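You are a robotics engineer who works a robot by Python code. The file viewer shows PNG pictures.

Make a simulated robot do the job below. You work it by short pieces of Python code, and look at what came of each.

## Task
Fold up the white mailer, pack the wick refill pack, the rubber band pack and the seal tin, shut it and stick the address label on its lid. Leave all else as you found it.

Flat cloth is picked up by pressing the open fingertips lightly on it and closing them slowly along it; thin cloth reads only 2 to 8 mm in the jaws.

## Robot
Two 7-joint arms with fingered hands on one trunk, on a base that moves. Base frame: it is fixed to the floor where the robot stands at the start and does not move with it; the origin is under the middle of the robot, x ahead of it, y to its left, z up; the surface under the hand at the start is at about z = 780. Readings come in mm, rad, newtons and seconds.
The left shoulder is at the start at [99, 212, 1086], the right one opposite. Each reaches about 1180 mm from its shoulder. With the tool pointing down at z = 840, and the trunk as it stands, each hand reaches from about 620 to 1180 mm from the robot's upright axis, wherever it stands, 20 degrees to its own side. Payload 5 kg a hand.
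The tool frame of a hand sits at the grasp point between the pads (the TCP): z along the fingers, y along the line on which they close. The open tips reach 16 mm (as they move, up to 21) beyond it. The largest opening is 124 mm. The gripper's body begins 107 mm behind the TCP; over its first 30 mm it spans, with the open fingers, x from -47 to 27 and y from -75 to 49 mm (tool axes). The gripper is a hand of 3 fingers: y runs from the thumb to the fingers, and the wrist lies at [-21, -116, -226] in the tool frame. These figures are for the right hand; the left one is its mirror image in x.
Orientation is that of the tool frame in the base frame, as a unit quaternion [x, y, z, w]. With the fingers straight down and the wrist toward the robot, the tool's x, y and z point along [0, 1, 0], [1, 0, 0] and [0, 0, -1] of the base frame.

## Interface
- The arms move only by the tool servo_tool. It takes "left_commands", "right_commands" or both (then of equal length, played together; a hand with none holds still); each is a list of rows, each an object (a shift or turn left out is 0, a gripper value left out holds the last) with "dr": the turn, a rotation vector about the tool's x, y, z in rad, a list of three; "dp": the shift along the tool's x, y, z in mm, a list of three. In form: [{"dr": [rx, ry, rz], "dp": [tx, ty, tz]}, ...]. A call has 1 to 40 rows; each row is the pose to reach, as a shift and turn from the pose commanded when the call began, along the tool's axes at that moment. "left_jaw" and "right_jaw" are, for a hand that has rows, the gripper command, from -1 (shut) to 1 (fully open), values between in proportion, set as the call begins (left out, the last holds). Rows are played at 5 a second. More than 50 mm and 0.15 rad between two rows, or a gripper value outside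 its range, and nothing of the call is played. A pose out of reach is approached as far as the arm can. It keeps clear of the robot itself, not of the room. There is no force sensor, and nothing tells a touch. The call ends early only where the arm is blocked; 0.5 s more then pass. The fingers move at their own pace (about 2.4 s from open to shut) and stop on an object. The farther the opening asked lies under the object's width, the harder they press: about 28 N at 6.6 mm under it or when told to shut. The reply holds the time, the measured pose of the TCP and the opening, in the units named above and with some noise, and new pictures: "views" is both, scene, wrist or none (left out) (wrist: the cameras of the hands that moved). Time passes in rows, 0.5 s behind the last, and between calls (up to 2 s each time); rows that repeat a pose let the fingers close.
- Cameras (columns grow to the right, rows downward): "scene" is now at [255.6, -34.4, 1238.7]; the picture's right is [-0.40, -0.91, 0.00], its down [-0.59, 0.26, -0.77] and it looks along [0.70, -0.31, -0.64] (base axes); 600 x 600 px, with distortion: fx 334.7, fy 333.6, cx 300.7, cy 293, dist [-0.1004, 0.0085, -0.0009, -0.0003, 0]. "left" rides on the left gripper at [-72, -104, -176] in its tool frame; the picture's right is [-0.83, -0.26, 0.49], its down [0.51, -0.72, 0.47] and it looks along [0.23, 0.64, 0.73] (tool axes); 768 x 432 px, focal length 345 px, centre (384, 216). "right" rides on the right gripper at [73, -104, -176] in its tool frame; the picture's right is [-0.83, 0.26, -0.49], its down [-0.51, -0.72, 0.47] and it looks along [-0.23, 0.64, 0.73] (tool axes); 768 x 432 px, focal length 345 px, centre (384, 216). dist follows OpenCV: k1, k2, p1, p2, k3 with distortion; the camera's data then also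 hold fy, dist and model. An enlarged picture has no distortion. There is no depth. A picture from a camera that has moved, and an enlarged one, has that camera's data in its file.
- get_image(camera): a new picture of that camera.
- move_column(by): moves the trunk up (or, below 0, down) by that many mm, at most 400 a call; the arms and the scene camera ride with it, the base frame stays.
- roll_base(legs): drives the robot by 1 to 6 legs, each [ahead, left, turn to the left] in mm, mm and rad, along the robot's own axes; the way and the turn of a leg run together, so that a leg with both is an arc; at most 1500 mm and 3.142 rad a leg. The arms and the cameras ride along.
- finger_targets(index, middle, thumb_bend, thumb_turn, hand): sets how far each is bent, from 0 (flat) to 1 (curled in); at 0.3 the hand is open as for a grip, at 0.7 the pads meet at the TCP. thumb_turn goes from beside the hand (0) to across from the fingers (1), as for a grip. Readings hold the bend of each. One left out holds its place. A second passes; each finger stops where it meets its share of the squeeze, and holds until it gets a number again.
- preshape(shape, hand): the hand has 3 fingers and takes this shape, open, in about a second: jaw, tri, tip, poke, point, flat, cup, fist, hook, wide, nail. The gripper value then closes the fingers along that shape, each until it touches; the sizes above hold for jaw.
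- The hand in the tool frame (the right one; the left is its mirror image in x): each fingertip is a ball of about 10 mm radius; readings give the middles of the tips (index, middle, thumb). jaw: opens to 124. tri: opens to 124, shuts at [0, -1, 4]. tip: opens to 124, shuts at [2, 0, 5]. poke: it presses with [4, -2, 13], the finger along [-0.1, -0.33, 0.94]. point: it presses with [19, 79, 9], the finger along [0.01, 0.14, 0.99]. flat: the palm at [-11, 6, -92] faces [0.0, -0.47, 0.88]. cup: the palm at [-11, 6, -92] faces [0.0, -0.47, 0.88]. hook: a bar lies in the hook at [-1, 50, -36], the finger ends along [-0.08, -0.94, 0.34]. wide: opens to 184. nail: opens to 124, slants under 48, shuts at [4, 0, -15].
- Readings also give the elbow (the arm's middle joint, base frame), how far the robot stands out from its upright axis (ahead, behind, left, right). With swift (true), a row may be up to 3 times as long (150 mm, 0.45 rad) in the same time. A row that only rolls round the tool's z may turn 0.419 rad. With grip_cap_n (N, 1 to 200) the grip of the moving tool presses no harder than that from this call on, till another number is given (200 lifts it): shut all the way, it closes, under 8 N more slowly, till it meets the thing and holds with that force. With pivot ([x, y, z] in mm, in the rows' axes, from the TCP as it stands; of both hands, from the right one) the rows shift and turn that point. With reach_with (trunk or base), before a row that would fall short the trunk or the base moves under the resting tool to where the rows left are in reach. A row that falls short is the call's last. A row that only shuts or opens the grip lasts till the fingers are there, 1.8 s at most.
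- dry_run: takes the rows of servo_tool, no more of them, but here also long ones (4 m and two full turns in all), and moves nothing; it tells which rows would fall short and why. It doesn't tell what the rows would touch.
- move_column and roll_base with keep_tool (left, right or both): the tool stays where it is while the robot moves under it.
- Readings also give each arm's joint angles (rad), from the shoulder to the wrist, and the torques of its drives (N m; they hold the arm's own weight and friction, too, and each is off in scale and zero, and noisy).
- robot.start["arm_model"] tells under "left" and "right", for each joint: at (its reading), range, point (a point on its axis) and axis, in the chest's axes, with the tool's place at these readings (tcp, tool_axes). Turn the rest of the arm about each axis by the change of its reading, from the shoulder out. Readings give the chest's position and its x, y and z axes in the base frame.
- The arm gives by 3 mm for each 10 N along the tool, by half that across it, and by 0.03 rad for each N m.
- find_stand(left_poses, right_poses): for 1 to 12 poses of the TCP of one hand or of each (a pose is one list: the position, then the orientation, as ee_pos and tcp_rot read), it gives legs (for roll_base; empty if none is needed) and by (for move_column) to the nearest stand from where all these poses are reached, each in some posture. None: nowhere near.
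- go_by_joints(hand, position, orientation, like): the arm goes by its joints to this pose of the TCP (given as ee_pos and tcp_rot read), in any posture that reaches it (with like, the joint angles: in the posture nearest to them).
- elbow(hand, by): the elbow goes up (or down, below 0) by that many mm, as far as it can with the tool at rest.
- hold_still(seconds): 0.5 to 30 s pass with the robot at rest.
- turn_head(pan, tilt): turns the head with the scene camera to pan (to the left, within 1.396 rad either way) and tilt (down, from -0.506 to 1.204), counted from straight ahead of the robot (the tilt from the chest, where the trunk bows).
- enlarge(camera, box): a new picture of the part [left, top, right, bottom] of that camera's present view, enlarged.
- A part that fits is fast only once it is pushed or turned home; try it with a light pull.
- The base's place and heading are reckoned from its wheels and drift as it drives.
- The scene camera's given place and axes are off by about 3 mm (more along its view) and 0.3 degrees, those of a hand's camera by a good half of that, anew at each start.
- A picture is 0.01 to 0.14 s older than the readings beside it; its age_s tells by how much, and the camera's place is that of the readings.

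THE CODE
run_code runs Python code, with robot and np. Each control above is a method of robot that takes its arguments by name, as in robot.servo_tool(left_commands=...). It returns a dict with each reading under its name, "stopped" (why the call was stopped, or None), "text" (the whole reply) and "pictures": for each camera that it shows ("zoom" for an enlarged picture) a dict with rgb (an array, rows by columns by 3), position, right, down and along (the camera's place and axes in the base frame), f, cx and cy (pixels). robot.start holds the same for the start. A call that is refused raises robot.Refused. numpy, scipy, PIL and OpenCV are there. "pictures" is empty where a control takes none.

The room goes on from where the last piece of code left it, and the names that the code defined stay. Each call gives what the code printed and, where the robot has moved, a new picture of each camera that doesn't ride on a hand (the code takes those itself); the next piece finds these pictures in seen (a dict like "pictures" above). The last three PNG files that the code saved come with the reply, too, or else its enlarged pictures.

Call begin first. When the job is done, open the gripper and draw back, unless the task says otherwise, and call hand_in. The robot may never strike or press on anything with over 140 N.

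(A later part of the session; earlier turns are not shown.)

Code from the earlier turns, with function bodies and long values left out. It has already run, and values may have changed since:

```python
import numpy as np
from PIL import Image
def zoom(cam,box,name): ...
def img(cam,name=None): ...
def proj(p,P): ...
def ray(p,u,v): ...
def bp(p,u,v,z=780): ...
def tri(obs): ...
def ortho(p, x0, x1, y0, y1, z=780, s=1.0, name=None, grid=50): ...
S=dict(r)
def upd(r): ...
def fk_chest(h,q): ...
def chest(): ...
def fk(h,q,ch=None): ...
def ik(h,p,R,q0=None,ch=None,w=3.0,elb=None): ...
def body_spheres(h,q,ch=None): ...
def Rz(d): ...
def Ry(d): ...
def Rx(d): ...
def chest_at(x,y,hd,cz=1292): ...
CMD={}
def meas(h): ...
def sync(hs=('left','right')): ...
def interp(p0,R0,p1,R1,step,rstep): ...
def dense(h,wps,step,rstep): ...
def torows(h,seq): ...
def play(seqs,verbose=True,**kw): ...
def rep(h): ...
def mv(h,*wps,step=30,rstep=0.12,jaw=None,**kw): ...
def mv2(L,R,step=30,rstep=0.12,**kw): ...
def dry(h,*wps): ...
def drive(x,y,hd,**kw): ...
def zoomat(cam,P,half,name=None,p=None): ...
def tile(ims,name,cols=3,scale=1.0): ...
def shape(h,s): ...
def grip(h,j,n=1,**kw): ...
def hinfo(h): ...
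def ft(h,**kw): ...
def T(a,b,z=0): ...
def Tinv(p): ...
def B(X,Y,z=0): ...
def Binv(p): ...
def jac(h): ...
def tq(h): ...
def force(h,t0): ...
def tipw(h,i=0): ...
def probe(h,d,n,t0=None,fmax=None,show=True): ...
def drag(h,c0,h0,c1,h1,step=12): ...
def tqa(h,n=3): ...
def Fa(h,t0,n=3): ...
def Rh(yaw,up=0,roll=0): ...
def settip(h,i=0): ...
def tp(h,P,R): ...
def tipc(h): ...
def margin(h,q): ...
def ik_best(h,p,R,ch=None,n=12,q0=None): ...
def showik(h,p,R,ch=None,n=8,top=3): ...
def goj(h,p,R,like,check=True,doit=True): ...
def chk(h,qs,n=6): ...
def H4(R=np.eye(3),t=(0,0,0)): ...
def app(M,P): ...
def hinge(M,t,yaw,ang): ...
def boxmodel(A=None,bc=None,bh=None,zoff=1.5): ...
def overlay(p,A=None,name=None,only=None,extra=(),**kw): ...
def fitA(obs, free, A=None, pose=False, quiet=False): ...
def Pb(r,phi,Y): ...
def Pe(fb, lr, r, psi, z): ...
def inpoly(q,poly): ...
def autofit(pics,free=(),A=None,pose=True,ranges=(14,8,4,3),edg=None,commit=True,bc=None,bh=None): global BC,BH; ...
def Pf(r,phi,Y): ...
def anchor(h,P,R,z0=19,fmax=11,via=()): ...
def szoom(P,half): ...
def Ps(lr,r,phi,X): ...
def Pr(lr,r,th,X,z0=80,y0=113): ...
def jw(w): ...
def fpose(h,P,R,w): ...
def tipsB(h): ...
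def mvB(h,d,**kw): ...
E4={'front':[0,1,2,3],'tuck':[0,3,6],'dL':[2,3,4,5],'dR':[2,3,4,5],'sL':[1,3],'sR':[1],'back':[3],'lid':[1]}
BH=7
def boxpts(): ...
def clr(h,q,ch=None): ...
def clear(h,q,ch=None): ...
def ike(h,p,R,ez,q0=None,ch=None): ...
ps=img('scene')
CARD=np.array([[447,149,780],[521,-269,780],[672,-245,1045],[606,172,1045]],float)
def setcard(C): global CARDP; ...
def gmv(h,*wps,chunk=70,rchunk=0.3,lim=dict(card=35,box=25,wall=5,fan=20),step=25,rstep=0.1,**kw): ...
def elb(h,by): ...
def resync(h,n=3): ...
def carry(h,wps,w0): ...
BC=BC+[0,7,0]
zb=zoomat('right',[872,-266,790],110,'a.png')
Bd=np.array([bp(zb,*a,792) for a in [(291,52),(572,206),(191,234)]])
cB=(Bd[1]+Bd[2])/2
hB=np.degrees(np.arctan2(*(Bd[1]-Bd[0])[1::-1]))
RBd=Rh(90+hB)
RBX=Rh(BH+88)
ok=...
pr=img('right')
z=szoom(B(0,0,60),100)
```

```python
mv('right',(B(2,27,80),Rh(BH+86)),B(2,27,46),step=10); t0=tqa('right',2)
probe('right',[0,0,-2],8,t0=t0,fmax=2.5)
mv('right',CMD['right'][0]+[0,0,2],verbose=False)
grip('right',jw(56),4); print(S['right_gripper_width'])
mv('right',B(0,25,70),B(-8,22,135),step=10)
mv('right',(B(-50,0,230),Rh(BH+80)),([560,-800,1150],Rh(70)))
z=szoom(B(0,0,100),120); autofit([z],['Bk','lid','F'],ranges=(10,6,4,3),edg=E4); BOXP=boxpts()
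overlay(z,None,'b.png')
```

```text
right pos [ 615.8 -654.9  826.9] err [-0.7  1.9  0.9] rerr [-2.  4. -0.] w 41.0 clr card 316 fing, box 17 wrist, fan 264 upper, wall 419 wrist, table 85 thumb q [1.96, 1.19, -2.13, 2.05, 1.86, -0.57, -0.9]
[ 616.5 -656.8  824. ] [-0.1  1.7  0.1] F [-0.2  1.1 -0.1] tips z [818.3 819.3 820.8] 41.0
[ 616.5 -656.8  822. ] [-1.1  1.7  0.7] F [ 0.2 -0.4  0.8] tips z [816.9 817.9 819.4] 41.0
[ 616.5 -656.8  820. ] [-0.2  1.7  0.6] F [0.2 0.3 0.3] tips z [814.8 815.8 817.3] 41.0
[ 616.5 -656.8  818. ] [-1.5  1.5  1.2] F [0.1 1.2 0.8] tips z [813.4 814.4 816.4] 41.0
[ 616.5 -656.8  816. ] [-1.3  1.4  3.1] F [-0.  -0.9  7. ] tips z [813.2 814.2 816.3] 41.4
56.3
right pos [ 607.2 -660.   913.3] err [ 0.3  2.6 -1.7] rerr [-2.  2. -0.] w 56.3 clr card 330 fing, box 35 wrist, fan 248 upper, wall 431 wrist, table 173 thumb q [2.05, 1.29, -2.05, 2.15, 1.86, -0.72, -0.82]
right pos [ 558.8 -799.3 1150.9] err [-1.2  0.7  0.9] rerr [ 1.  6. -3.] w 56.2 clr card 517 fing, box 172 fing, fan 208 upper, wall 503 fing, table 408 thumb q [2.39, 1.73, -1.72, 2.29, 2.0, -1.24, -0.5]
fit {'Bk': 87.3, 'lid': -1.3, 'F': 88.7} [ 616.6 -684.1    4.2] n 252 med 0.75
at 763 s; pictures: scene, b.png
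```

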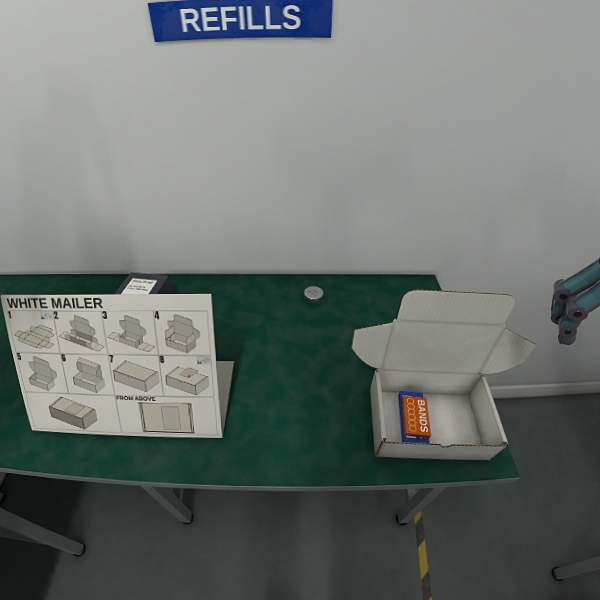

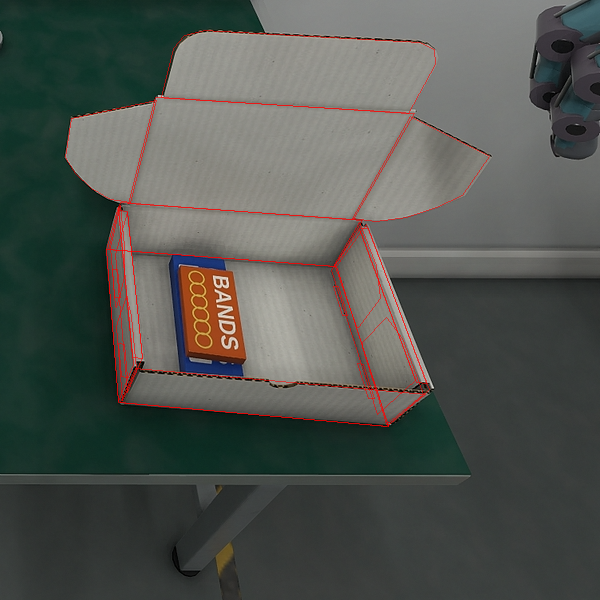

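```python
RT=Rh(35,-4)
resync('left',2)
ok=gmv('left',([680,-200,1260],Rh(20)),([850,-370,1130],Rh(30)),jaw=jw(84))
print(S['left_elbow'])
if ok: ok=gmv('left',([945,-400,950],RT))
pl=img('left'); zt=zoomat('left',[974,-393,790],90,'a.png',p=pl)
```

```text
left pos [ 851.7 -368.6 1133.5] err [1.7 1.4 3.5] rerr [ 1. -3. -2.] w 83.2 clr card 221 fore, box 225 thumb, fan 966 cam, wall 131 fing, table 391 thumb q [2.02, 0.45, -1.51, 1.69, 0.99, -1.66, 1.55]
elbow [506.5, -34.8, 1320.5]
[506.5, -34.8, 1320.5]
left pos [ 948.5 -398.2  952.3] err [3.5 1.8 2.3] rerr [ 1. -3.  3.] w 83.2 clr card 93 fore, box 185 fore, fan 965 cam, wall 37 fing, table 210 fing q [1.83, 0.25, -1.59, 1.27, 0.88, -1.45, 1.54]
elbow [542.1, -121.6, 1226.5]
at 780 s; pictures: scene, a.png
```

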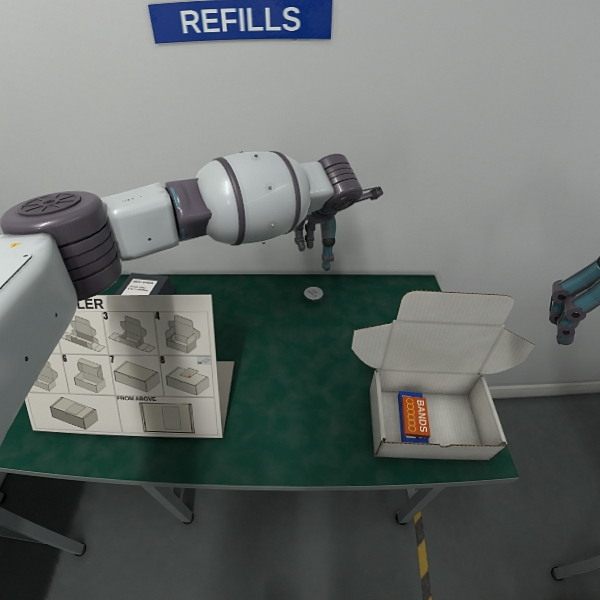

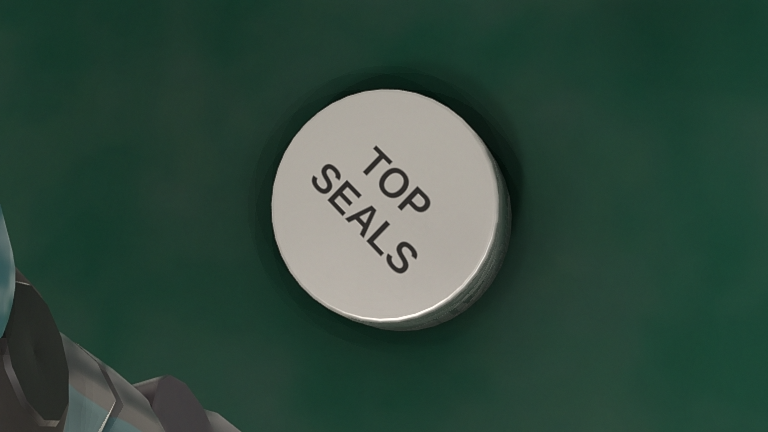

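```python
print(tri([(zt,386,205),(ps,314,291.5)]))
for zz in (795,800):
    E=np.array([bp(zt,*a,zz) for a in [(272,205),(500,205),(386,89),(386,321)]]); print(E.mean(0),np.linalg.norm(E[0]-E[1]))
cT=np.array([bp(zt,*a,798) for a in [(272,205),(500,205),(386,89),(386,321)]]).mean(0)
elb('left',85); resync('left',2)
RT=Rh(38,0)
pT=cT*[1,1,0]-RT@np.array([3,0,0])
ok=gmv('left',(pT+[0,0,830],RT),step=15)
pl=img('left'); overlay(pl,None,'a.png',only=['zz'],extra=[cT,pT+[0,0,795]])
```

```text
(array([ 976.9, -394.5,  790.3]), array([1.6, 1.6]))
[ 976.9 -393.9  795. ] 55.18206200591502
[ 975.9 -395.6  800. ] 54.37601377328403
elbow None [552.5, -143.7, 1311.7] [2.04, 0.21, -1.94, 1.27, 1.15, -1.25, 1.67]
left pos [ 946.2 -399.7  951.9] err [1.2 0.3 1.9] rerr [ 1. -3.  3.] w 83.2 clr card 136 fore, box 184 fore, fan 965 cam, wall 39 fing, table 209 fing q [2.04, 0.21, -1.94, 1.27, 1.15, -1.25, 1.67]
left pos [ 977.3 -396.7  830.3] err [-0.9  0.6  0.3] rerr [-3.  4. -4.] w 83.2 clr card 58 fore, box 138 fore, fan 970 cam, wall 13 fing, table 88 thumb q [1.87, 0.09, -2.01, 1.04, 1.03, -1.15, 1.74]
elbow [558.7, -192.7, 1236.6]
at 785 s; pictures: scene, a.png
```

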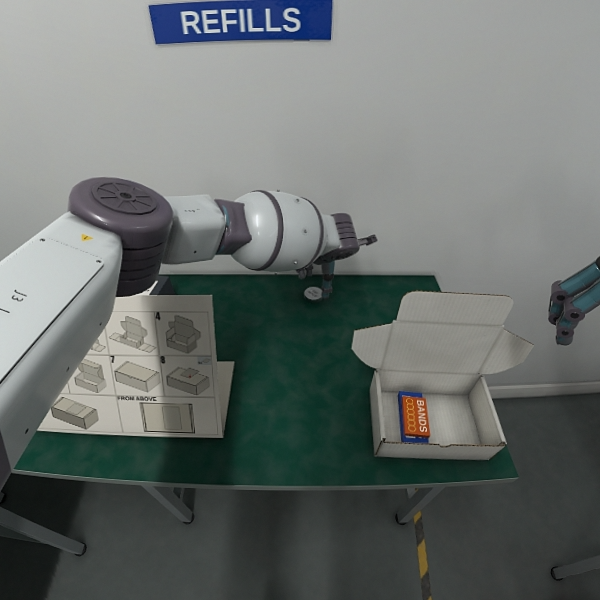

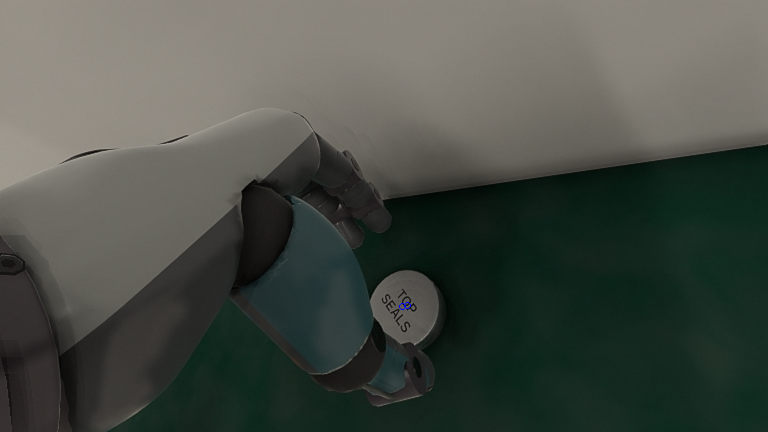

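```python
elb('left',30)
grip('left',jw(76),3)
t0=tqa('left',2); mv('left',pT+[0,0,801],step=6)
probe('left',[0,0,-2],6,t0=t0,fmax=2.5)
mv('left',CMD['left'][0]+[0,0,2.5],verbose=False)
for w in (64,56,50,44): grip('left',jw(w),2); print(S['left_gripper_width'],end=' ')
grip('left',-1,4); print(S['left_gripper_width'],S['left_fingertips'],tipw('left'))
ims=[zoomat('left',CMD['left'][0],130)]
for k in range(4):
    mv('left',CMD['left'][0]+[0,0,3],verbose=False); print(S['left_gripper_width'],end=' ')
upd(robot.hold_still(seconds=3)); print(S['left_gripper_width'])
ims.append(zoomat('left',CMD['left'][0],130)); tile(ims,'a.png',2)
```

```text
elbow None [566.4, -211.9, 1268.4] [1.96, 0.04, -2.19, 1.04, 1.17, -1.06, 1.79]
left pos [ 977.3 -396.4  830.2] err [-0.9  0.9  0.2] rerr [-1.  3. -4.] w 83.2 clr card 78 fore, box 140 fore, fan 968 cam, wall 13 fing, table 88 thumb q [1.96, 0.04, -2.19, 1.04, 1.17, -1.06, 1.79]
left pos [ 977.4 -395.4  804.2] err [-0.8  1.9  3.2] rerr [-1.  3. -4.] w 76.2 clr card 50 fore, box 122 fore, fan 971 cam, wall 12 fing, table 58 thumb q [1.88, 0.06, -2.1, 1.01, 1.07, -1.09, 1.77]
[ 978.2 -397.3  799. ] [0.3 2.1 1.7] F [ 1.3  1.1 -1.5] tips z [795.3 795.7 797.8] 76.2
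[ 978.2 -397.3  797. ] [0.1 2.8 1.7] F [ 1.4  0.9 -1.2] tips z [793.3 793.7 795.8] 76.2
[ 978.2 -397.3  795. ] [0.1 1.7 1.5] F [ 0.9  0.7 -0.5] tips z [791.1 791.5 793.6] 76.2
[ 978.2 -397.3  793. ] [0.3 1.9 2.3] F [0.7 0.8 2.3] tips z [789.9 790.3 792.4] 76.0
[ 978.2 -397.3  791. ] [2.  2.1 4. ] F [0.2 1.1 4.4] tips z [789.6 789.8 792. ] 75.2
65.5 48.9 49.3 46.4 43.8 [[-8.7, 30.7, 4.0], [16.2, 35.1, 5.1], [0.7, -31.1, 3.1]] [1010.7 -382.8  791.7]
43.8 43.8 43.8 43.8 43.6
at 803 s; pictures: scene, a.png
```

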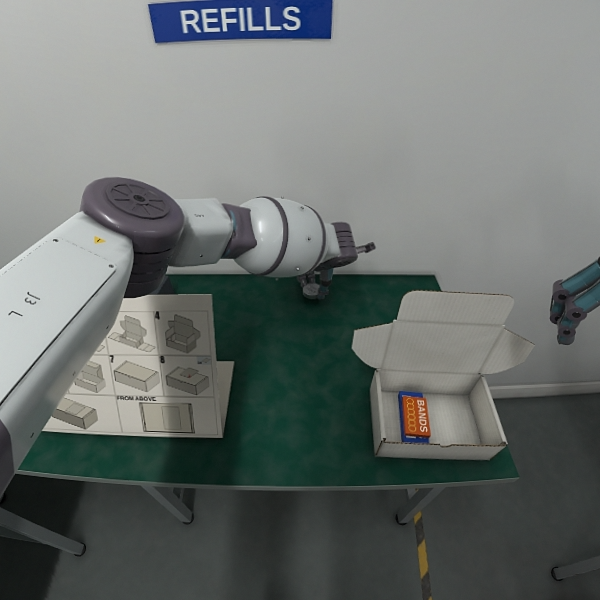

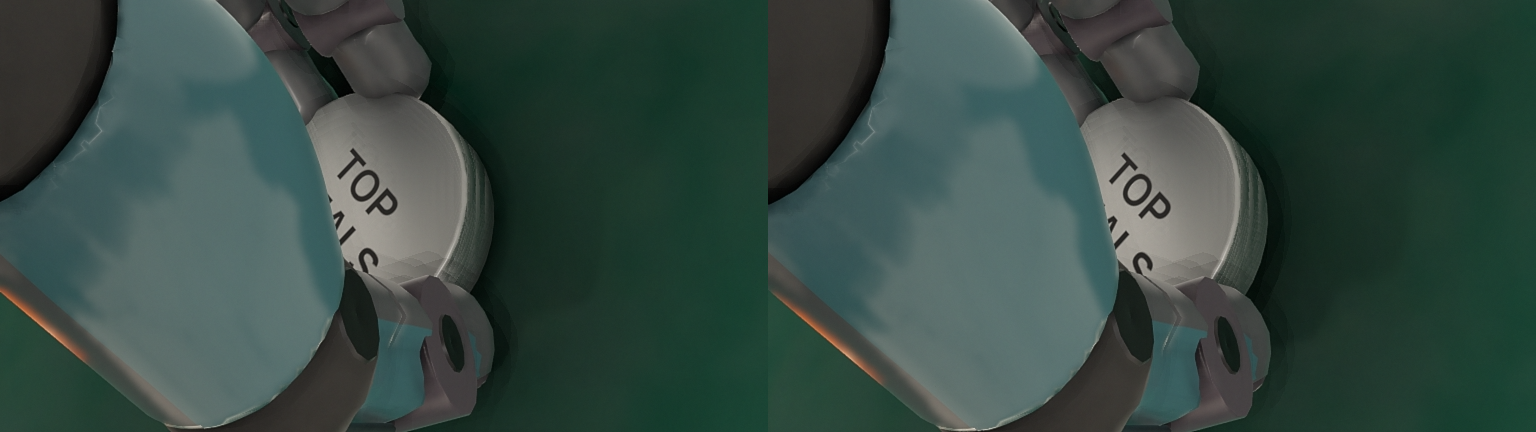

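```python
RTB=Rh(BH-35)
ok=carry('left',[([950,-395,870],RT),([830,-380,990],Rh(25)),([700,-385,1060],Rh(10)),([590,-450,1020],Rh(-15)),([560,-620,960],RTB),(B(-18,-40,120),RTB)],43.6)
pl=img('left'); z=szoom(B(0,0,60),100)
overlay(pl,None,'a.png'); overlay(z,None,'b.png')
```

```text
left pos [ 949.2 -394.   871.3] err [-0.8  1.   1.3] rerr [-2.  1. -4.] w 43.5 clr card 85 fore, box 144 fore, fan 957 cam, wall 40 fing, table 129 thumb q [1.98, 0.15, -2.06, 1.22, 1.07, -1.18, 1.82]
elbow [559.1, -165.3, 1283.8]
left pos [ 830.2 -377.1  991.9] err [0.2 2.9 1.9] rerr [-4.  0. -2.] w 43.5 clr card 152 palm, box 123 cam, fan 926 cam, wall 152 fing, table 250 thumb q [2.21, 0.4, -2.04, 1.77, 1.05, -1.24, 1.81]
elbow [505.7, -53.7, 1385.0]
left pos [ 701.7 -381.3 1060.9] err [1.7 3.7 0.9] rerr [-4.  1. -3.] w 43.5 clr card 135 fing, box 172 thumb, fan 904 cam, wall 278 fing, table 318 thumb q [2.34, 0.58, -2.02, 2.15, 1.04, -1.23, 1.73]
elbow [442.9, 12.8, 1439.3]
left pos [ 591.1 -447.2 1021.2] err [1.1 2.8 1.2] rerr [-0. -3. -5.] w 42.9 clr card 182 palm, box 110 fing, fan 852 cam, wall 401 fing, table 279 thumb q [2.29, 0.57, -2.04, 2.37, 0.85, -1.1, 1.62]
elbow [449.0, 11.0, 1417.6]
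left pos [ 560.1 -618.3  961. ] err [0.1 1.7 1. ] rerr [ 2. -3. -1.] w 42.9 clr card 224 fore, box 69 fing, fan 705 cam, wall 410 upper, table 218 thumb q [2.12, 0.2, -2.0, 2.22, 0.75, -1.09, 1.62]
elbow [544.0, -143.2, 1364.2]
left pos [ 600.6 -721.9  901.2] err [-1.   3.4  1.2] rerr [-1. -3.  2.] w 42.9 clr card 219 fore, box 32 fing, fan 601 cam, wall 404 upper, table 159 thumb q [2.0, -0.02, -2.0, 1.93, 0.75, -1.05, 1.6]
elbow [565.7, -247.1, 1314.2]
at 820 s; pictures: scene, a.png, b.png
```

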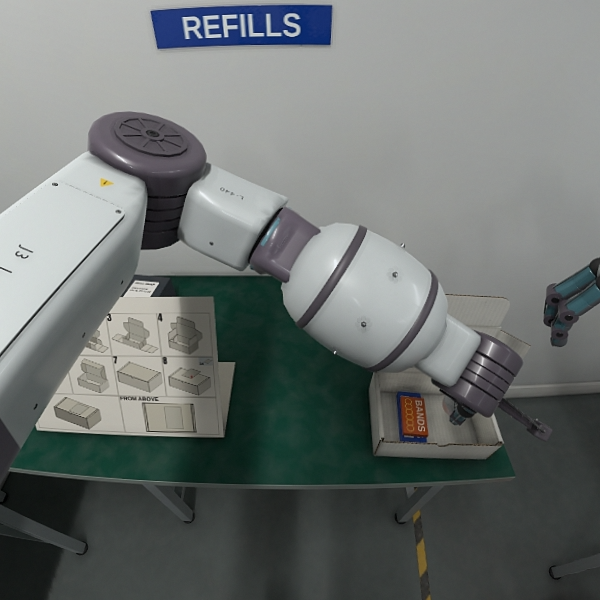

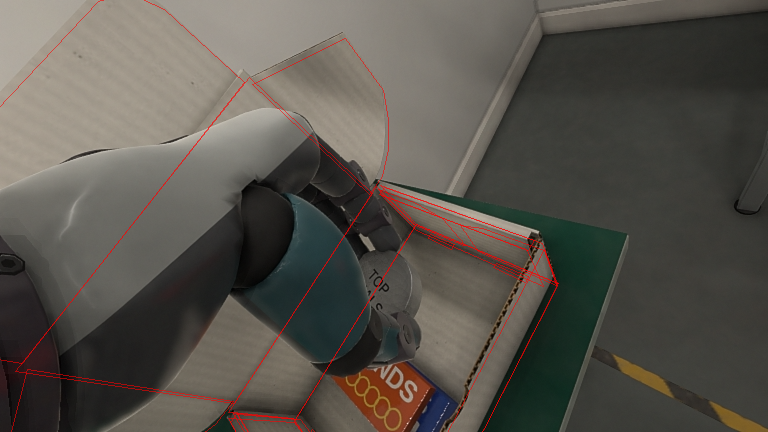

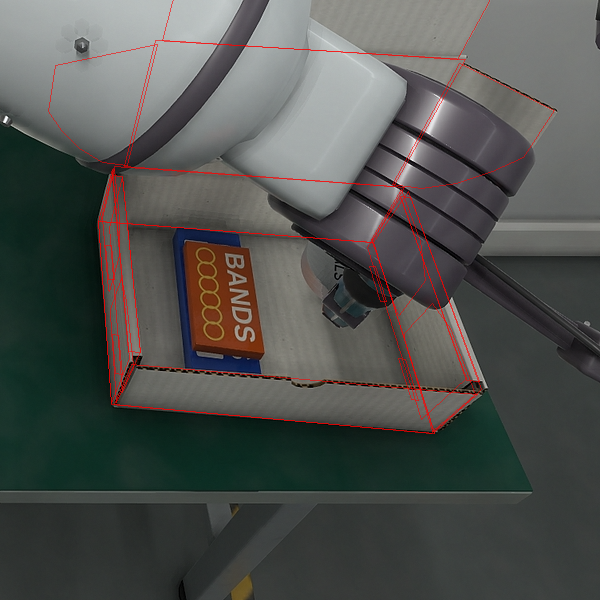

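```python
mv('left',B(-3,-47,95),B(-2,-48,28),step=10); t0=tqa('left',2)
probe('left',[0,0,-2],8,t0=t0,fmax=2.5)
mv('left',CMD['left'][0]+[0,0,2],verbose=False)
grip('left',jw(58),4); print(S['left_gripper_width'])
mv('left',B(-3,-48,70),B(-14,-44,130),step=10)
mv('left',B(-70,0,220)); gmv('left',([560,-380,1150],Rh(-20)))
z=szoom(B(0,0,100),120); autofit([z],['Bk','lid','F'],ranges=(10,6,4,3),edg=E4); BOXP=boxpts()
overlay(z,None,'b.png'); zz_=szoom(B(0,0,30),75); Image.fromarray(zz_['rgb']).save('a.png')
```

```text
left pos [ 616.8 -729.9  810.1] err [-1.3  2.2  2.1] rerr [-2. -5.  0.] w 43.1 clr card 140 upper, box 14 thumb, fan 597 cam, wall 411 upper, table 68 thumb q [1.8, -0.02, -2.03, 1.78, 0.6, -1.03, 1.53]
[ 618.1 -732.1  806. ] [-0.6  2.8  3.5] F [-0.4  0.4  0.3] tips z [805.1 806.2 805.6] 42.9
[ 618.1 -732.1  804. ] [-0.5  1.3  2.2] F [-0.7  0.9  1.5] tips z [801.8 802.9 802.3] 42.9
[ 618.1 -732.1  802. ] [-0.5  2.2  2.7] F [-0.3  0.4  0.1] tips z [800.3 801.4 800.9] 42.9
[ 618.1 -732.1  800. ] [0.7 2.1 1.7] F [0.1 0.1 0.4] tips z [797.3 798.4 797.9] 42.9
[ 618.1 -732.1  798. ] [-0.3  2.5  2.5] F [0.2 0.2 0.2] tips z [796.1 797.1 796.7] 42.9
[ 618.1 -732.1  796. ] [0.4 2.3 2.8] F [-1.1  1.9  5. ] tips z [794.4 795.5 795. ] 42.9
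59.8
left pos [ 605.  -726.5  911.2] err [-0.9  2.5  1.2] rerr [ 2. -3.  2.] w 59.7 clr card 195 upper, box 31 fing, fan 600 cam, wall 403 upper, table 169 thumb q [1.94, 0.01, -1.92, 1.92, 0.74, -1.11, 1.52]
left pos [ 547.  -684.  1000.6] err [0.2 5.2 0.6] rerr [-4. -0.  2.] w 59.7 clr card 253 upper, box 90 fing, fan 644 cam, wall 404 upper, table 260 thumb q [2.05, 0.1, -1.83, 2.16, 0.85, -1.23, 1.57]
left pos [ 560.2 -378.1 1151.2] err [0.2 1.9 1.2] rerr [-1.  2. -6.] w 59.7 clr card 207 fing, box 234 fing, fan 955 cam, wall 420 fing, table 409 thumb q [2.32, 0.87, -1.77, 2.45, 1.21, -1.15, 1.19]
elbow [341.3, 105.8, 1419.2]
fit {'Bk': 87.2, 'lid': -1.2, 'F': 88.6} [ 616.3 -684.1    4.2] n 254 med 0.60
at 839 s; pictures: scene, b.png, a.png
```

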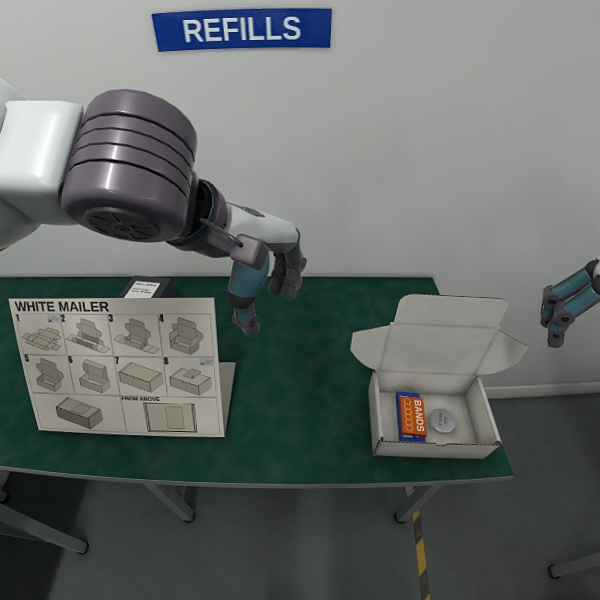

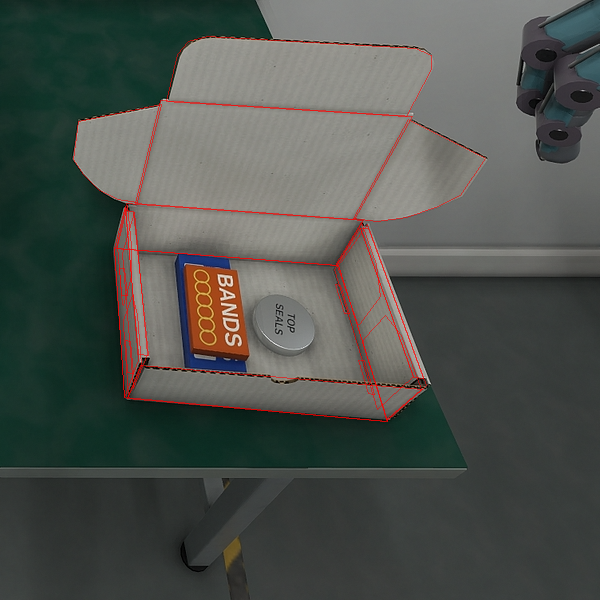

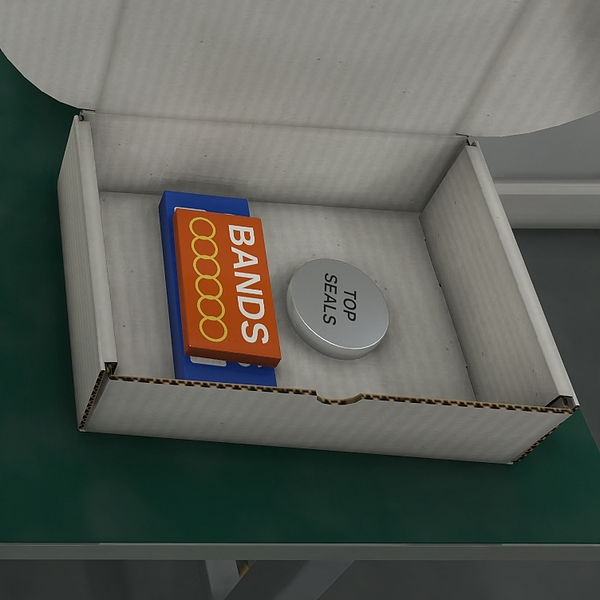

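```python
mv('right',([620,-760,1180],Rh(65))); print(S['right_elbow'])
drive(-60,-665,4)
r=upd(robot.turn_head(pan=0,tilt=0.72)); resync('left',2); resync('right',2)
SOFF=np.array([3,-4,0.])
z=szoom(B(0,0,110),115); autofit([z],['Bk','lid','F','dL','dR','tuck'],ranges=(24,14,8,4,3),edg=E4); BOXP=boxpts()
ps=img('scene'); ps['position']=ps['position']+SOFF
overlay(z,None,'b.png'); overlay(ps,None,'a.png',extra=[*CARD,T(0,0),T(612,0)]); rep('left'); rep('right'); print(S['chest position'],S['left_elbow'],S['right_elbow'])
```

```text
right pos [ 619.8 -760.  1180.2] err [-0.2  0.   0.2] rerr [ 0.  0. -7.] w 56.2 clr card 485 fing, box 161 fing, fan 226 upper, wall 435 fing, table 438 thumb q [2.52, 1.56, -1.89, 2.21, 1.93, -1.16, -0.33]
[269.1, -1164.0, 1310.4]
drive None [-53.2, -657.8, 0.069]
fit {'Bk': 86.7, 'lid': -0.6, 'F': 89.4, 'dL': 2.5, 'dR': 14.4, 'tuck': -0.3} [ 616.5 -687.7    4.5] n 232 med 0.86
left pos [ 449.4 -583.3 1152.3] err [ 0. -0.  0.] rerr [-0.  0.  0.] w 59.7 clr card 402 fing, box 229 fing, fan 749 fing, wall 565 fing, table 409 thumb q [2.33, 0.87, -1.76, 2.45, 1.22, -1.16, 1.19]
right pos [ 472.8 -968.  1180.2] err [0. 0. 0.] rerr [-0.  0. -0.] w 56.2 clr card 703 fing, box 295 fing, fan 193 upper, wall 610 fing, table 438 thumb q [2.52, 1.56, -1.89, 2.21, 1.93, -1.16, -0.33]
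[-17.2, -655.3, 1307.0] [278.8, -80.0, 1418.1] [88.8, -1341.4, 1309.6]
at 847 s; pictures: scene, b.png, a.png
```

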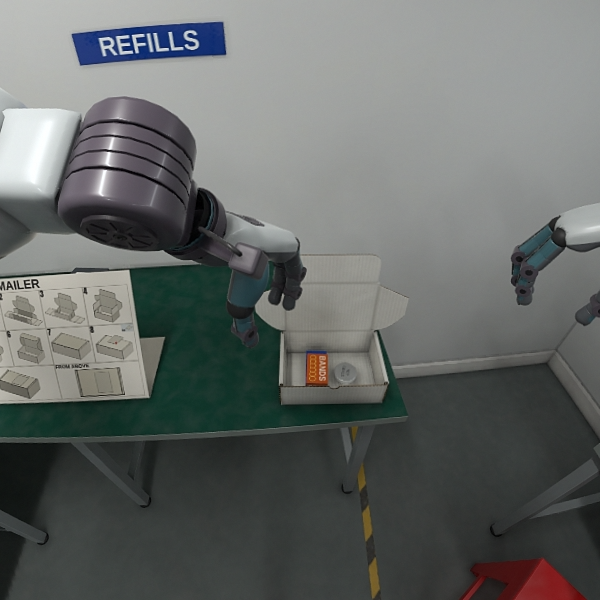

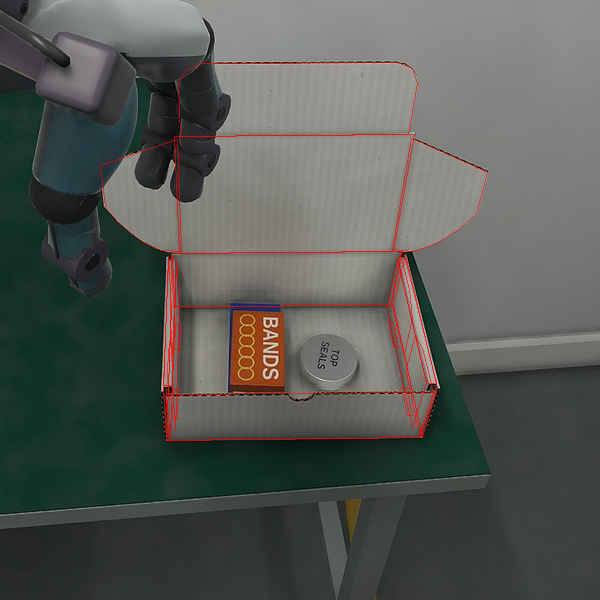

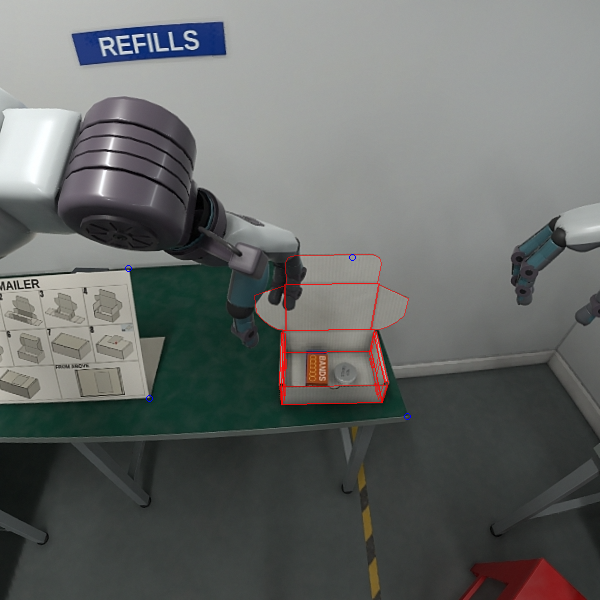

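```python
gmv('right',([640,-920,1120],Rh(70)))
shape('right','point'); upd(robot.hold_still(seconds=1.5)); settip('right'); hinfo('right')
RA=Rh(BH-25,-10)
grip('left',jw(6),6)
mv('left',(B(-30,27,200),RA),(B(-5,27,110),RA),(B(-3,27,62),RA),step=18)
RD1=Rh(BH+80,12)
gmv('right',tp('right',B(40,-235,165),RD1),lim=dict(fan=20,box=10))
pr=img('right'); z=szoom(B(20,0,110),90)
overlay(pr,None,'a.png'); overlay(z,None,'b.png')
```

```text
right pos [ 641.9 -922.2 1119.8] err [ 1.9 -2.2 -0.2] rerr [ 5.  3. -3.] w 56.2 clr card 616 fing, box 140 fing, fan 189 upper, wall 441 fing, table 376 thumb q [2.27, 1.17, -1.91, 1.79, 2.09, -0.99, -0.69]
elbow [252.4, -1279.6, 1365.1]
point 119.1 [0.28, 1.0, 1.0, 0.86] [[18.7, 77.7, -0.6], [-13.8, -7.9, -69.0], [22.8, 37.0, -31.9]]
left pos [ 610.3 -662.1  841.4] err [-1.1 -1.1 -0.6] rerr [ 2.  2. -0.] w 7.4 clr card 213 fore, box 0 fing, fan 635 cam, wall 403 fing, table 92 fing q [1.89, 0.46, -1.97, 1.81, 0.93, -0.95, 1.21]
right pos [ 687.3 -996.7  928.9] err [ 1.1 -0.6  0.6] rerr [-1. -5. -5.] w 119.1 clr card 687 fing, box 90 fing, fan 122 upper, wall 419 palm, table 174 thumb q [1.8, 1.11, -1.78, 1.37, 2.5, -1.03, -1.55]
elbow [280.4, -1258.0, 1262.7]
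at 866 s; pictures: scene, a.png, b.png
```

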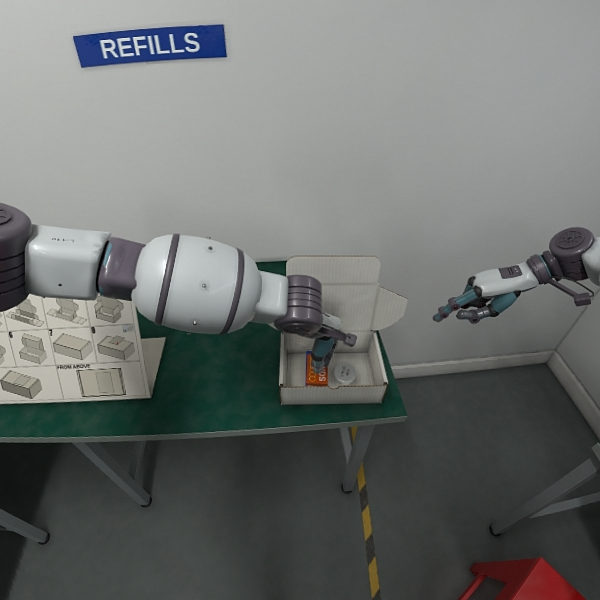

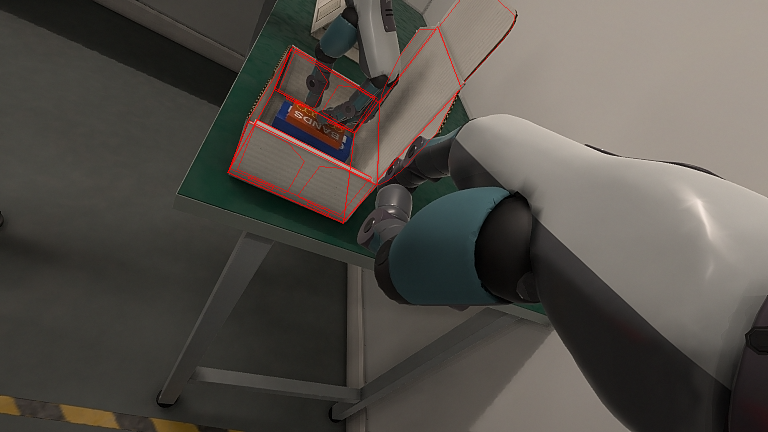

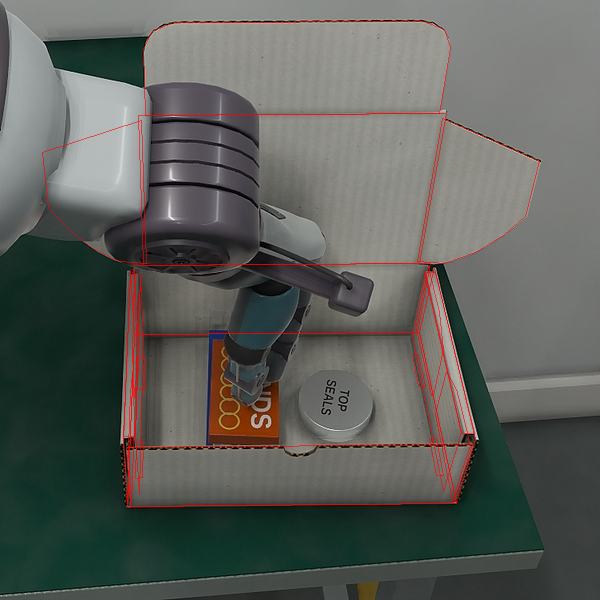

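```python
EL={'tuck':[1,2,3,4,5],'dR':[3,4,5],'lid':[1]}
def lidang():
    z=szoom(B(60,0,200),90); a,_=autofit([z],['lid'],pose=False,ranges=(8,4,3),edg=EL); return a['lid']
l0=lidang()
for k in range(6):
    mvB('left',[4,0,0],verbose=False); l=lidang()
    if l<l0-0.7: break
print(Binv(meas('left')[0]))
t0L=tqa('left',2); mvB('left',[0,0,-6],step=4,verbose=False)
probe('left',[0,0,-2.5],7,t0=t0L,fmax=16); lidang()
pr=img('right'); zr=zoomat('right',B(50,10,120),130,'a.png',p=pr)
```

```text
fit {'lid': -0.6}  n 55 med 0.01
fit {'lid': -0.7}  n 59 med 0.03
fit {'lid': -0.7}  n 61 med 0.03
fit {'lid': -0.7}  n 55 med 0.01
fit {'lid': -1.3}  n 54 med 0.05
[12.4 26.5 61.4]
[ 627.3 -659.7  833.5] [-0.4  0.  -0.2] F [-0.3  0.7  1.7] tips z [825.8 825.9 832.6] 7.7
[ 627.3 -659.7  831. ] [0.2 0.6 1.5] F [ 1.8 -0.7  3.9] tips z [825.7 825.1 831.7] 7.3
[ 627.3 -659.7  828.5] [0.3 0.4 3.6] F [2.3 0.5 7.8] tips z [825.3 824.7 831.3] 6.8
[ 627.3 -659.7  826. ] [-0.7 -1.   6.3] F [ 2.2 -0.4 13.9] tips z [826.  824.9 831.4] 6.8
[ 627.3 -659.7  823.5] [0.4 0.1 7. ] F [ 1.1  0.1 17.2] tips z [824.6 824.  829.6] 8.0
fit {'lid': -1.0}  n 58 med 0.47
at 873 s; pictures: scene, a.png
```

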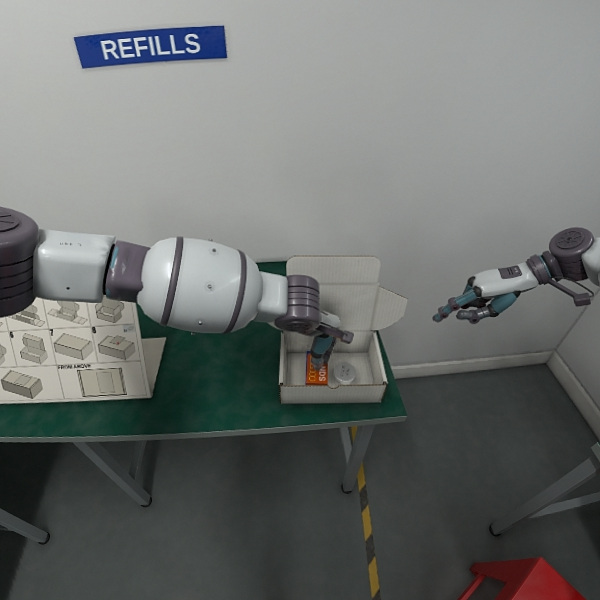

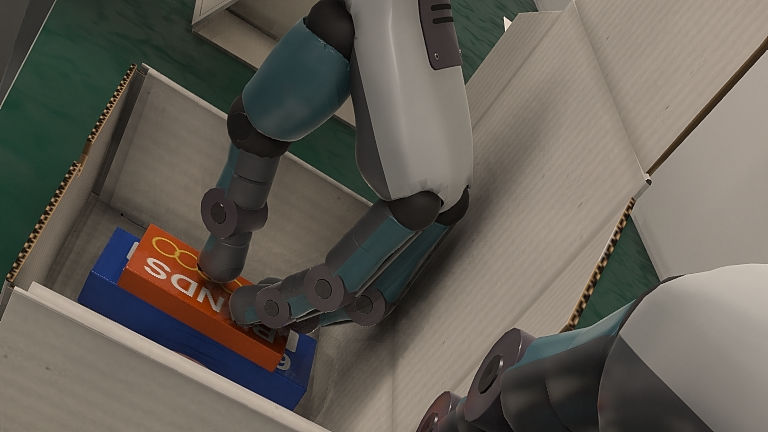

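```python
def Pd(lr,r,psi,z=156,x0=84):
    s,c=np.sin(np.radians(psi)),np.cos(np.radians(psi)); return B(x0-r*s,lr*(103+r*c),z)
def Rd(lr,psi): return Rh(BH-lr*np.interp(psi,[0,40,100],[95,85,68]),12)
wps=[tp('right',B(105,-215,156),Rd(-1,0)),tp('right',Pd(-1,54,-15),Rd(-1,0))]
w2=[tp('right',Pd(-1,53,ps_),Rd(-1,ps_)) for ps_ in (0,15,30,45,60)]
w3=[tp('right',Pd(-1,53,ps_),Rd(-1,ps_)) for ps_ in (75,90,105,117)]
dry('right',*wps,*w2,*w3)
mv('right',*wps,step=15); mv('right',*w2,step=6,rstep=0.05)
z=szoom(B(20,-50,120),85); i0=overlay(z,dict(dR=73))
mv('right',*w3,step=6,rstep=0.05); print(Binv(tipw('right')))
z=szoom(B(20,-50,120),85); i1=overlay(z,dict(dR=130))
mv('right',*[tp('right',Pd(-1,53,ps_),Rd(-1,100)) for ps_ in (100,85,65)],tp('right',B(10,-190,165),Rd(-1,100)),step=6)
z=szoom(B(20,-50,120),85); pl=img('left'); pr=img('right')
tile([i0,i1,overlay(z,dict(dR=90))],'a.png',3); tile([overlay(pl,dict(dR=90)),overlay(pr,dict(dR=90))],'b.png',2)
```

```text
every row is in reach
right fingertips at the last pose, as now bent (base frame): [[660.0, -765.0, 935.0], [661.0, -869.0, 986.0], [642.0, -808.0, 958.0]]
right pos [ 756.6 -908.1  921.1] err [-0.7 -1.7  1.8] rerr [ 4. -5.  1.] w 119.1 clr card 604 fing, box 34 fing, fan 181 upper, wall 307 fore, table 166 thumb q [1.72, 0.79, -1.63, 1.03, 2.44, -1.3, -1.68]
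right pos [ 675.4 -894.   919.1] err [ 0.3 -2.8 -0.2] rerr [-1. -4. -6.] w 0.2 clr card 582 fing, box 3 fing, fan 120 upper, wall 415 palm, table 164 thumb q [1.73, 1.05, -1.69, 1.52, 2.36, -0.88, -1.35]
right pos [ 655.3 -844.1  918.5] err [ 0.9 -2.6 -0.8] rerr [ 3. -5.  0.] w 119.2 clr card 534 fing, box 9 fing, fan 121 upper, wall 426 fing, table 163 thumb q [1.79, 1.08, -1.78, 1.72, 2.21, -0.6, -1.03]
[ 37.6 -82.4 154.5]
right pos [ 636.9 -958.2  927.9] err [ 0.5 -3.9 -0.4] rerr [ 2. -7. -0.] w 119.2 clr card 644 fing, box 67 fing, fan 113 upper, wall 463 fing, table 172 thumb q [1.72, 1.24, -1.69, 1.67, 2.31, -0.75, -1.24]
at 888 s; pictures: scene, a.png, b.png
```

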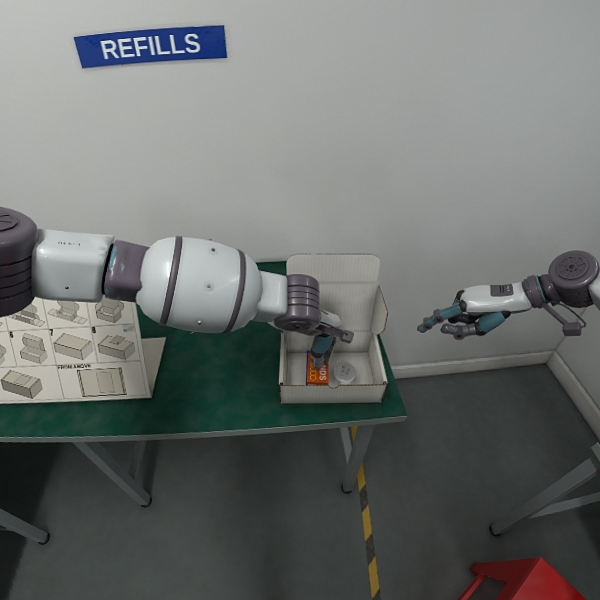

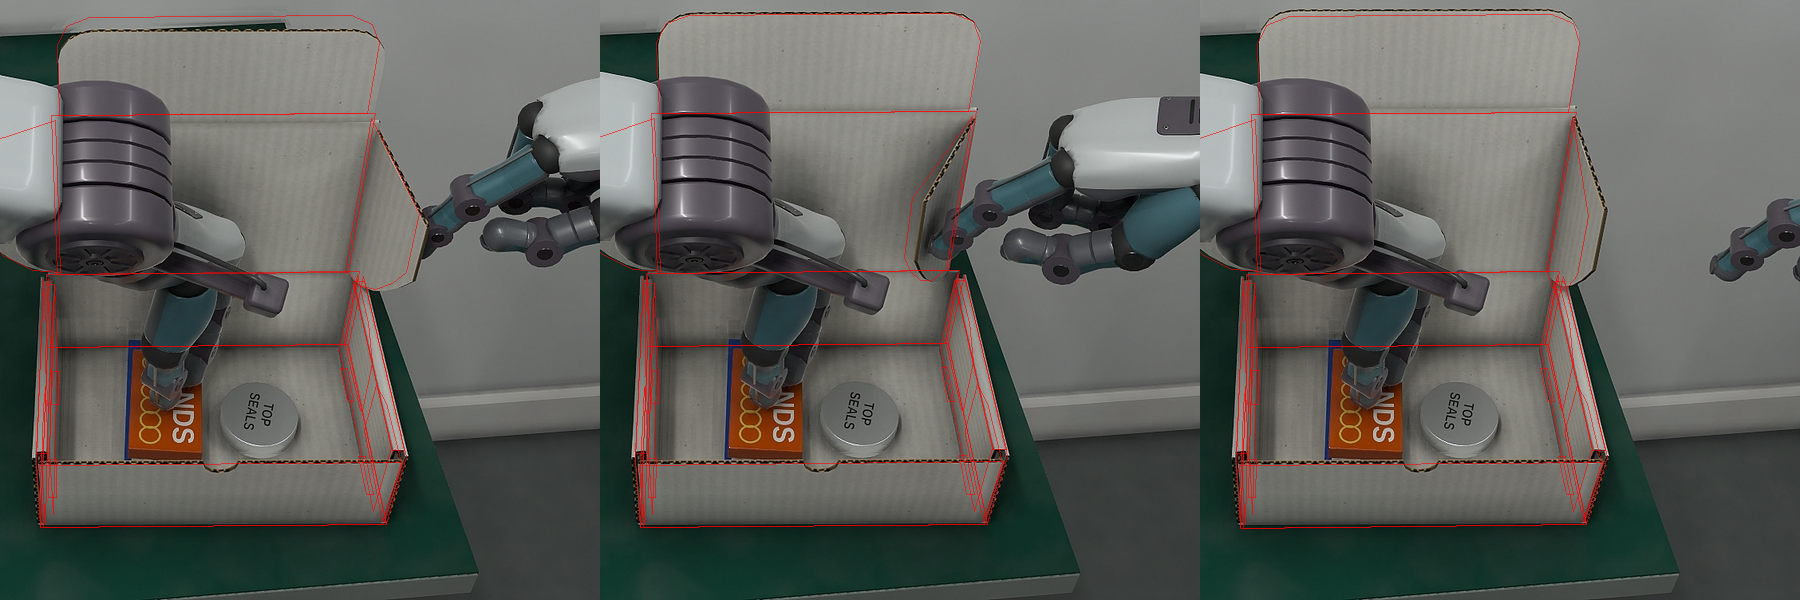

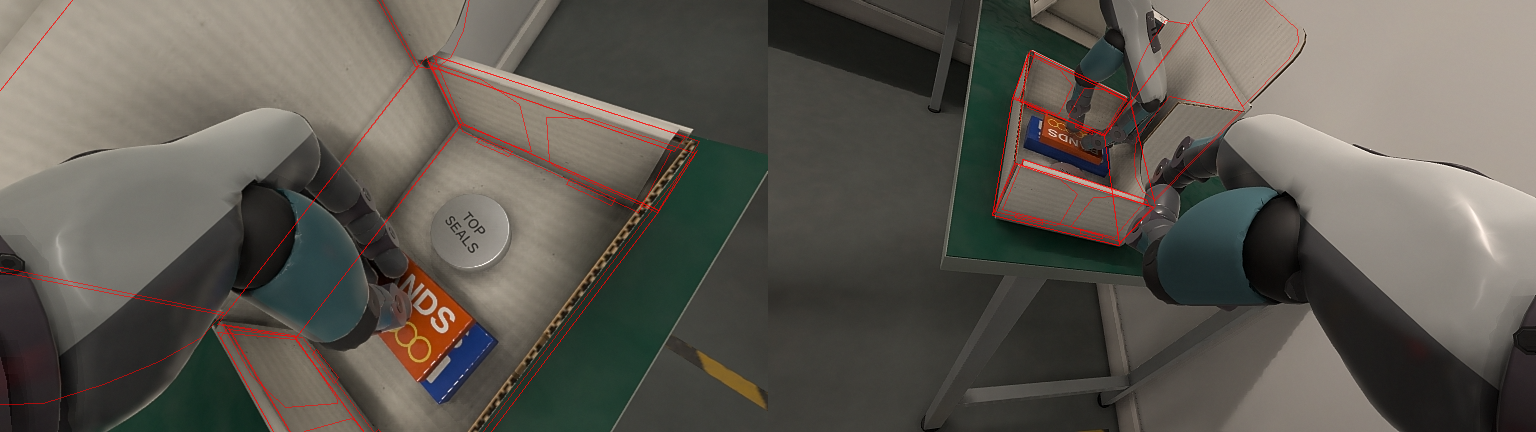

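```python
E5={'tuck':[1,2,3,4,5],'dR':[1,2,3,4,5],'lid':[1],'front':[1,3],'sR':[1]}
autofit([z],['lid','dR'],A=dict(dR=83),pose=False,ranges=(6,4,3),edg=E5)
R_=Rd(-1,100)
mv('right',tp('right',Pd(-1,53,60),R_),step=15,verbose=False)
mv('right',*[tp('right',Pd(-1,53,ps_),R_) for ps_ in (80,100,115,126)],step=6,verbose=False); print(Binv(tipw('right')))
mv('right',*[tp('right',Pd(-1,53,ps_),R_) for ps_ in (105,85,65)],tp('right',B(10,-190,165),R_),step=6)
z=szoom(B(20,-50,120),85)
autofit([z],['lid','dR'],A=dict(dR=89),pose=False,ranges=(8,4,3),edg=E5); overlay(z,None,'a.png')
```

```text
fit {'lid': -2.7, 'dR': 81.8}  n 143 med 1.50
[ 40.7 -76.4 154. ]
right pos [ 637.5 -955.1  928.6] err [ 1.1 -0.8  0.3] rerr [ 2. -7.  2.] w 119.2 clr card 645 fing, box 67 fing, fan 113 upper, wall 461 fing, table 173 thumb q [1.73, 1.24, -1.7, 1.67, 2.32, -0.75, -1.24]
fit {'lid': -3.2, 'dR': 90.1}  n 140 med 1.50
at 897 s; pictures: scene, a.png
```

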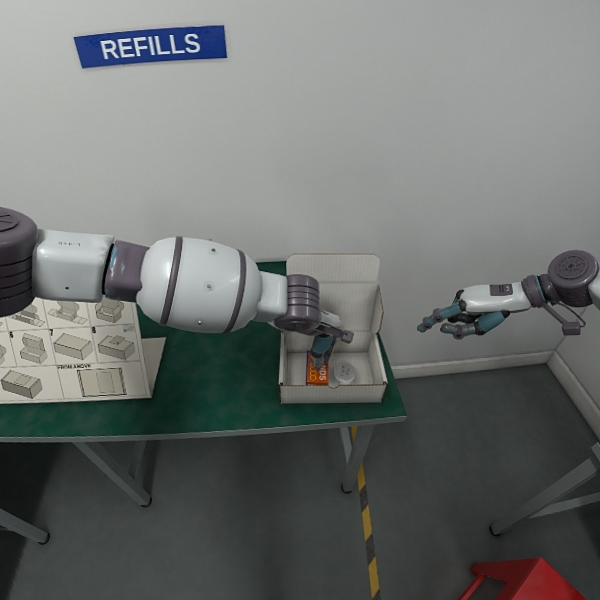

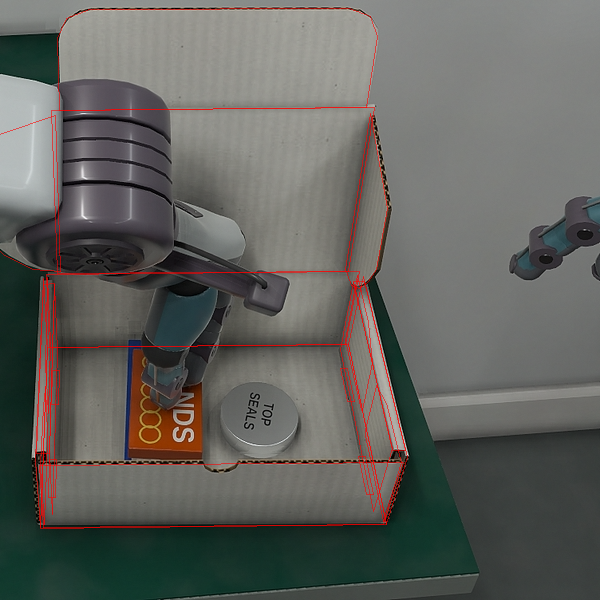

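```python
mvB('left',[0,0,14],step=5,verbose=False)
mv('left',B(-5,27,110),(B(-40,40,210),RA),step=18,verbose=False)
gmv('left',(B(-60,230,250),Rh(BH-55,0)),lim=dict(card=35))
shape('left','point'); shape('right','jaw'); grip('right',jw(6),8); settip('left'); hinfo('left')
z=szoom(B(0,0,110),115); autofit([z],['Bk','lid','dL','dR'],ranges=(6,4,3),edg=E4); BOXP=boxpts(); overlay(z,None,'a.png')
```

```text
left pos [ 539.2 -463.  1027.6] err [ 0.6  0.1 -2.4] rerr [-0. -0.  0.] w 7.3 clr card 211 palm, box 130 fing, fan 849 fing, wall 470 fing, table 286 thumb q [2.15, 1.08, -1.95, 2.14, 1.47, -0.72, 0.14]
elbow [210.7, -21.6, 1347.8]
point 119.0 [0.28, 1.0, 1.0, 0.87] [[-19.4, 78.3, -0.2], [14.3, -9.9, -68.3], [-23.2, 36.8, -32.1]]
fit {'Bk': 84.5, 'lid': 0.4, 'dL': 1.6, 'dR': 89.5} [ 618.3 -687.1    4.1] n 240 med 0.62
at 912 s; pictures: scene, a.png
```

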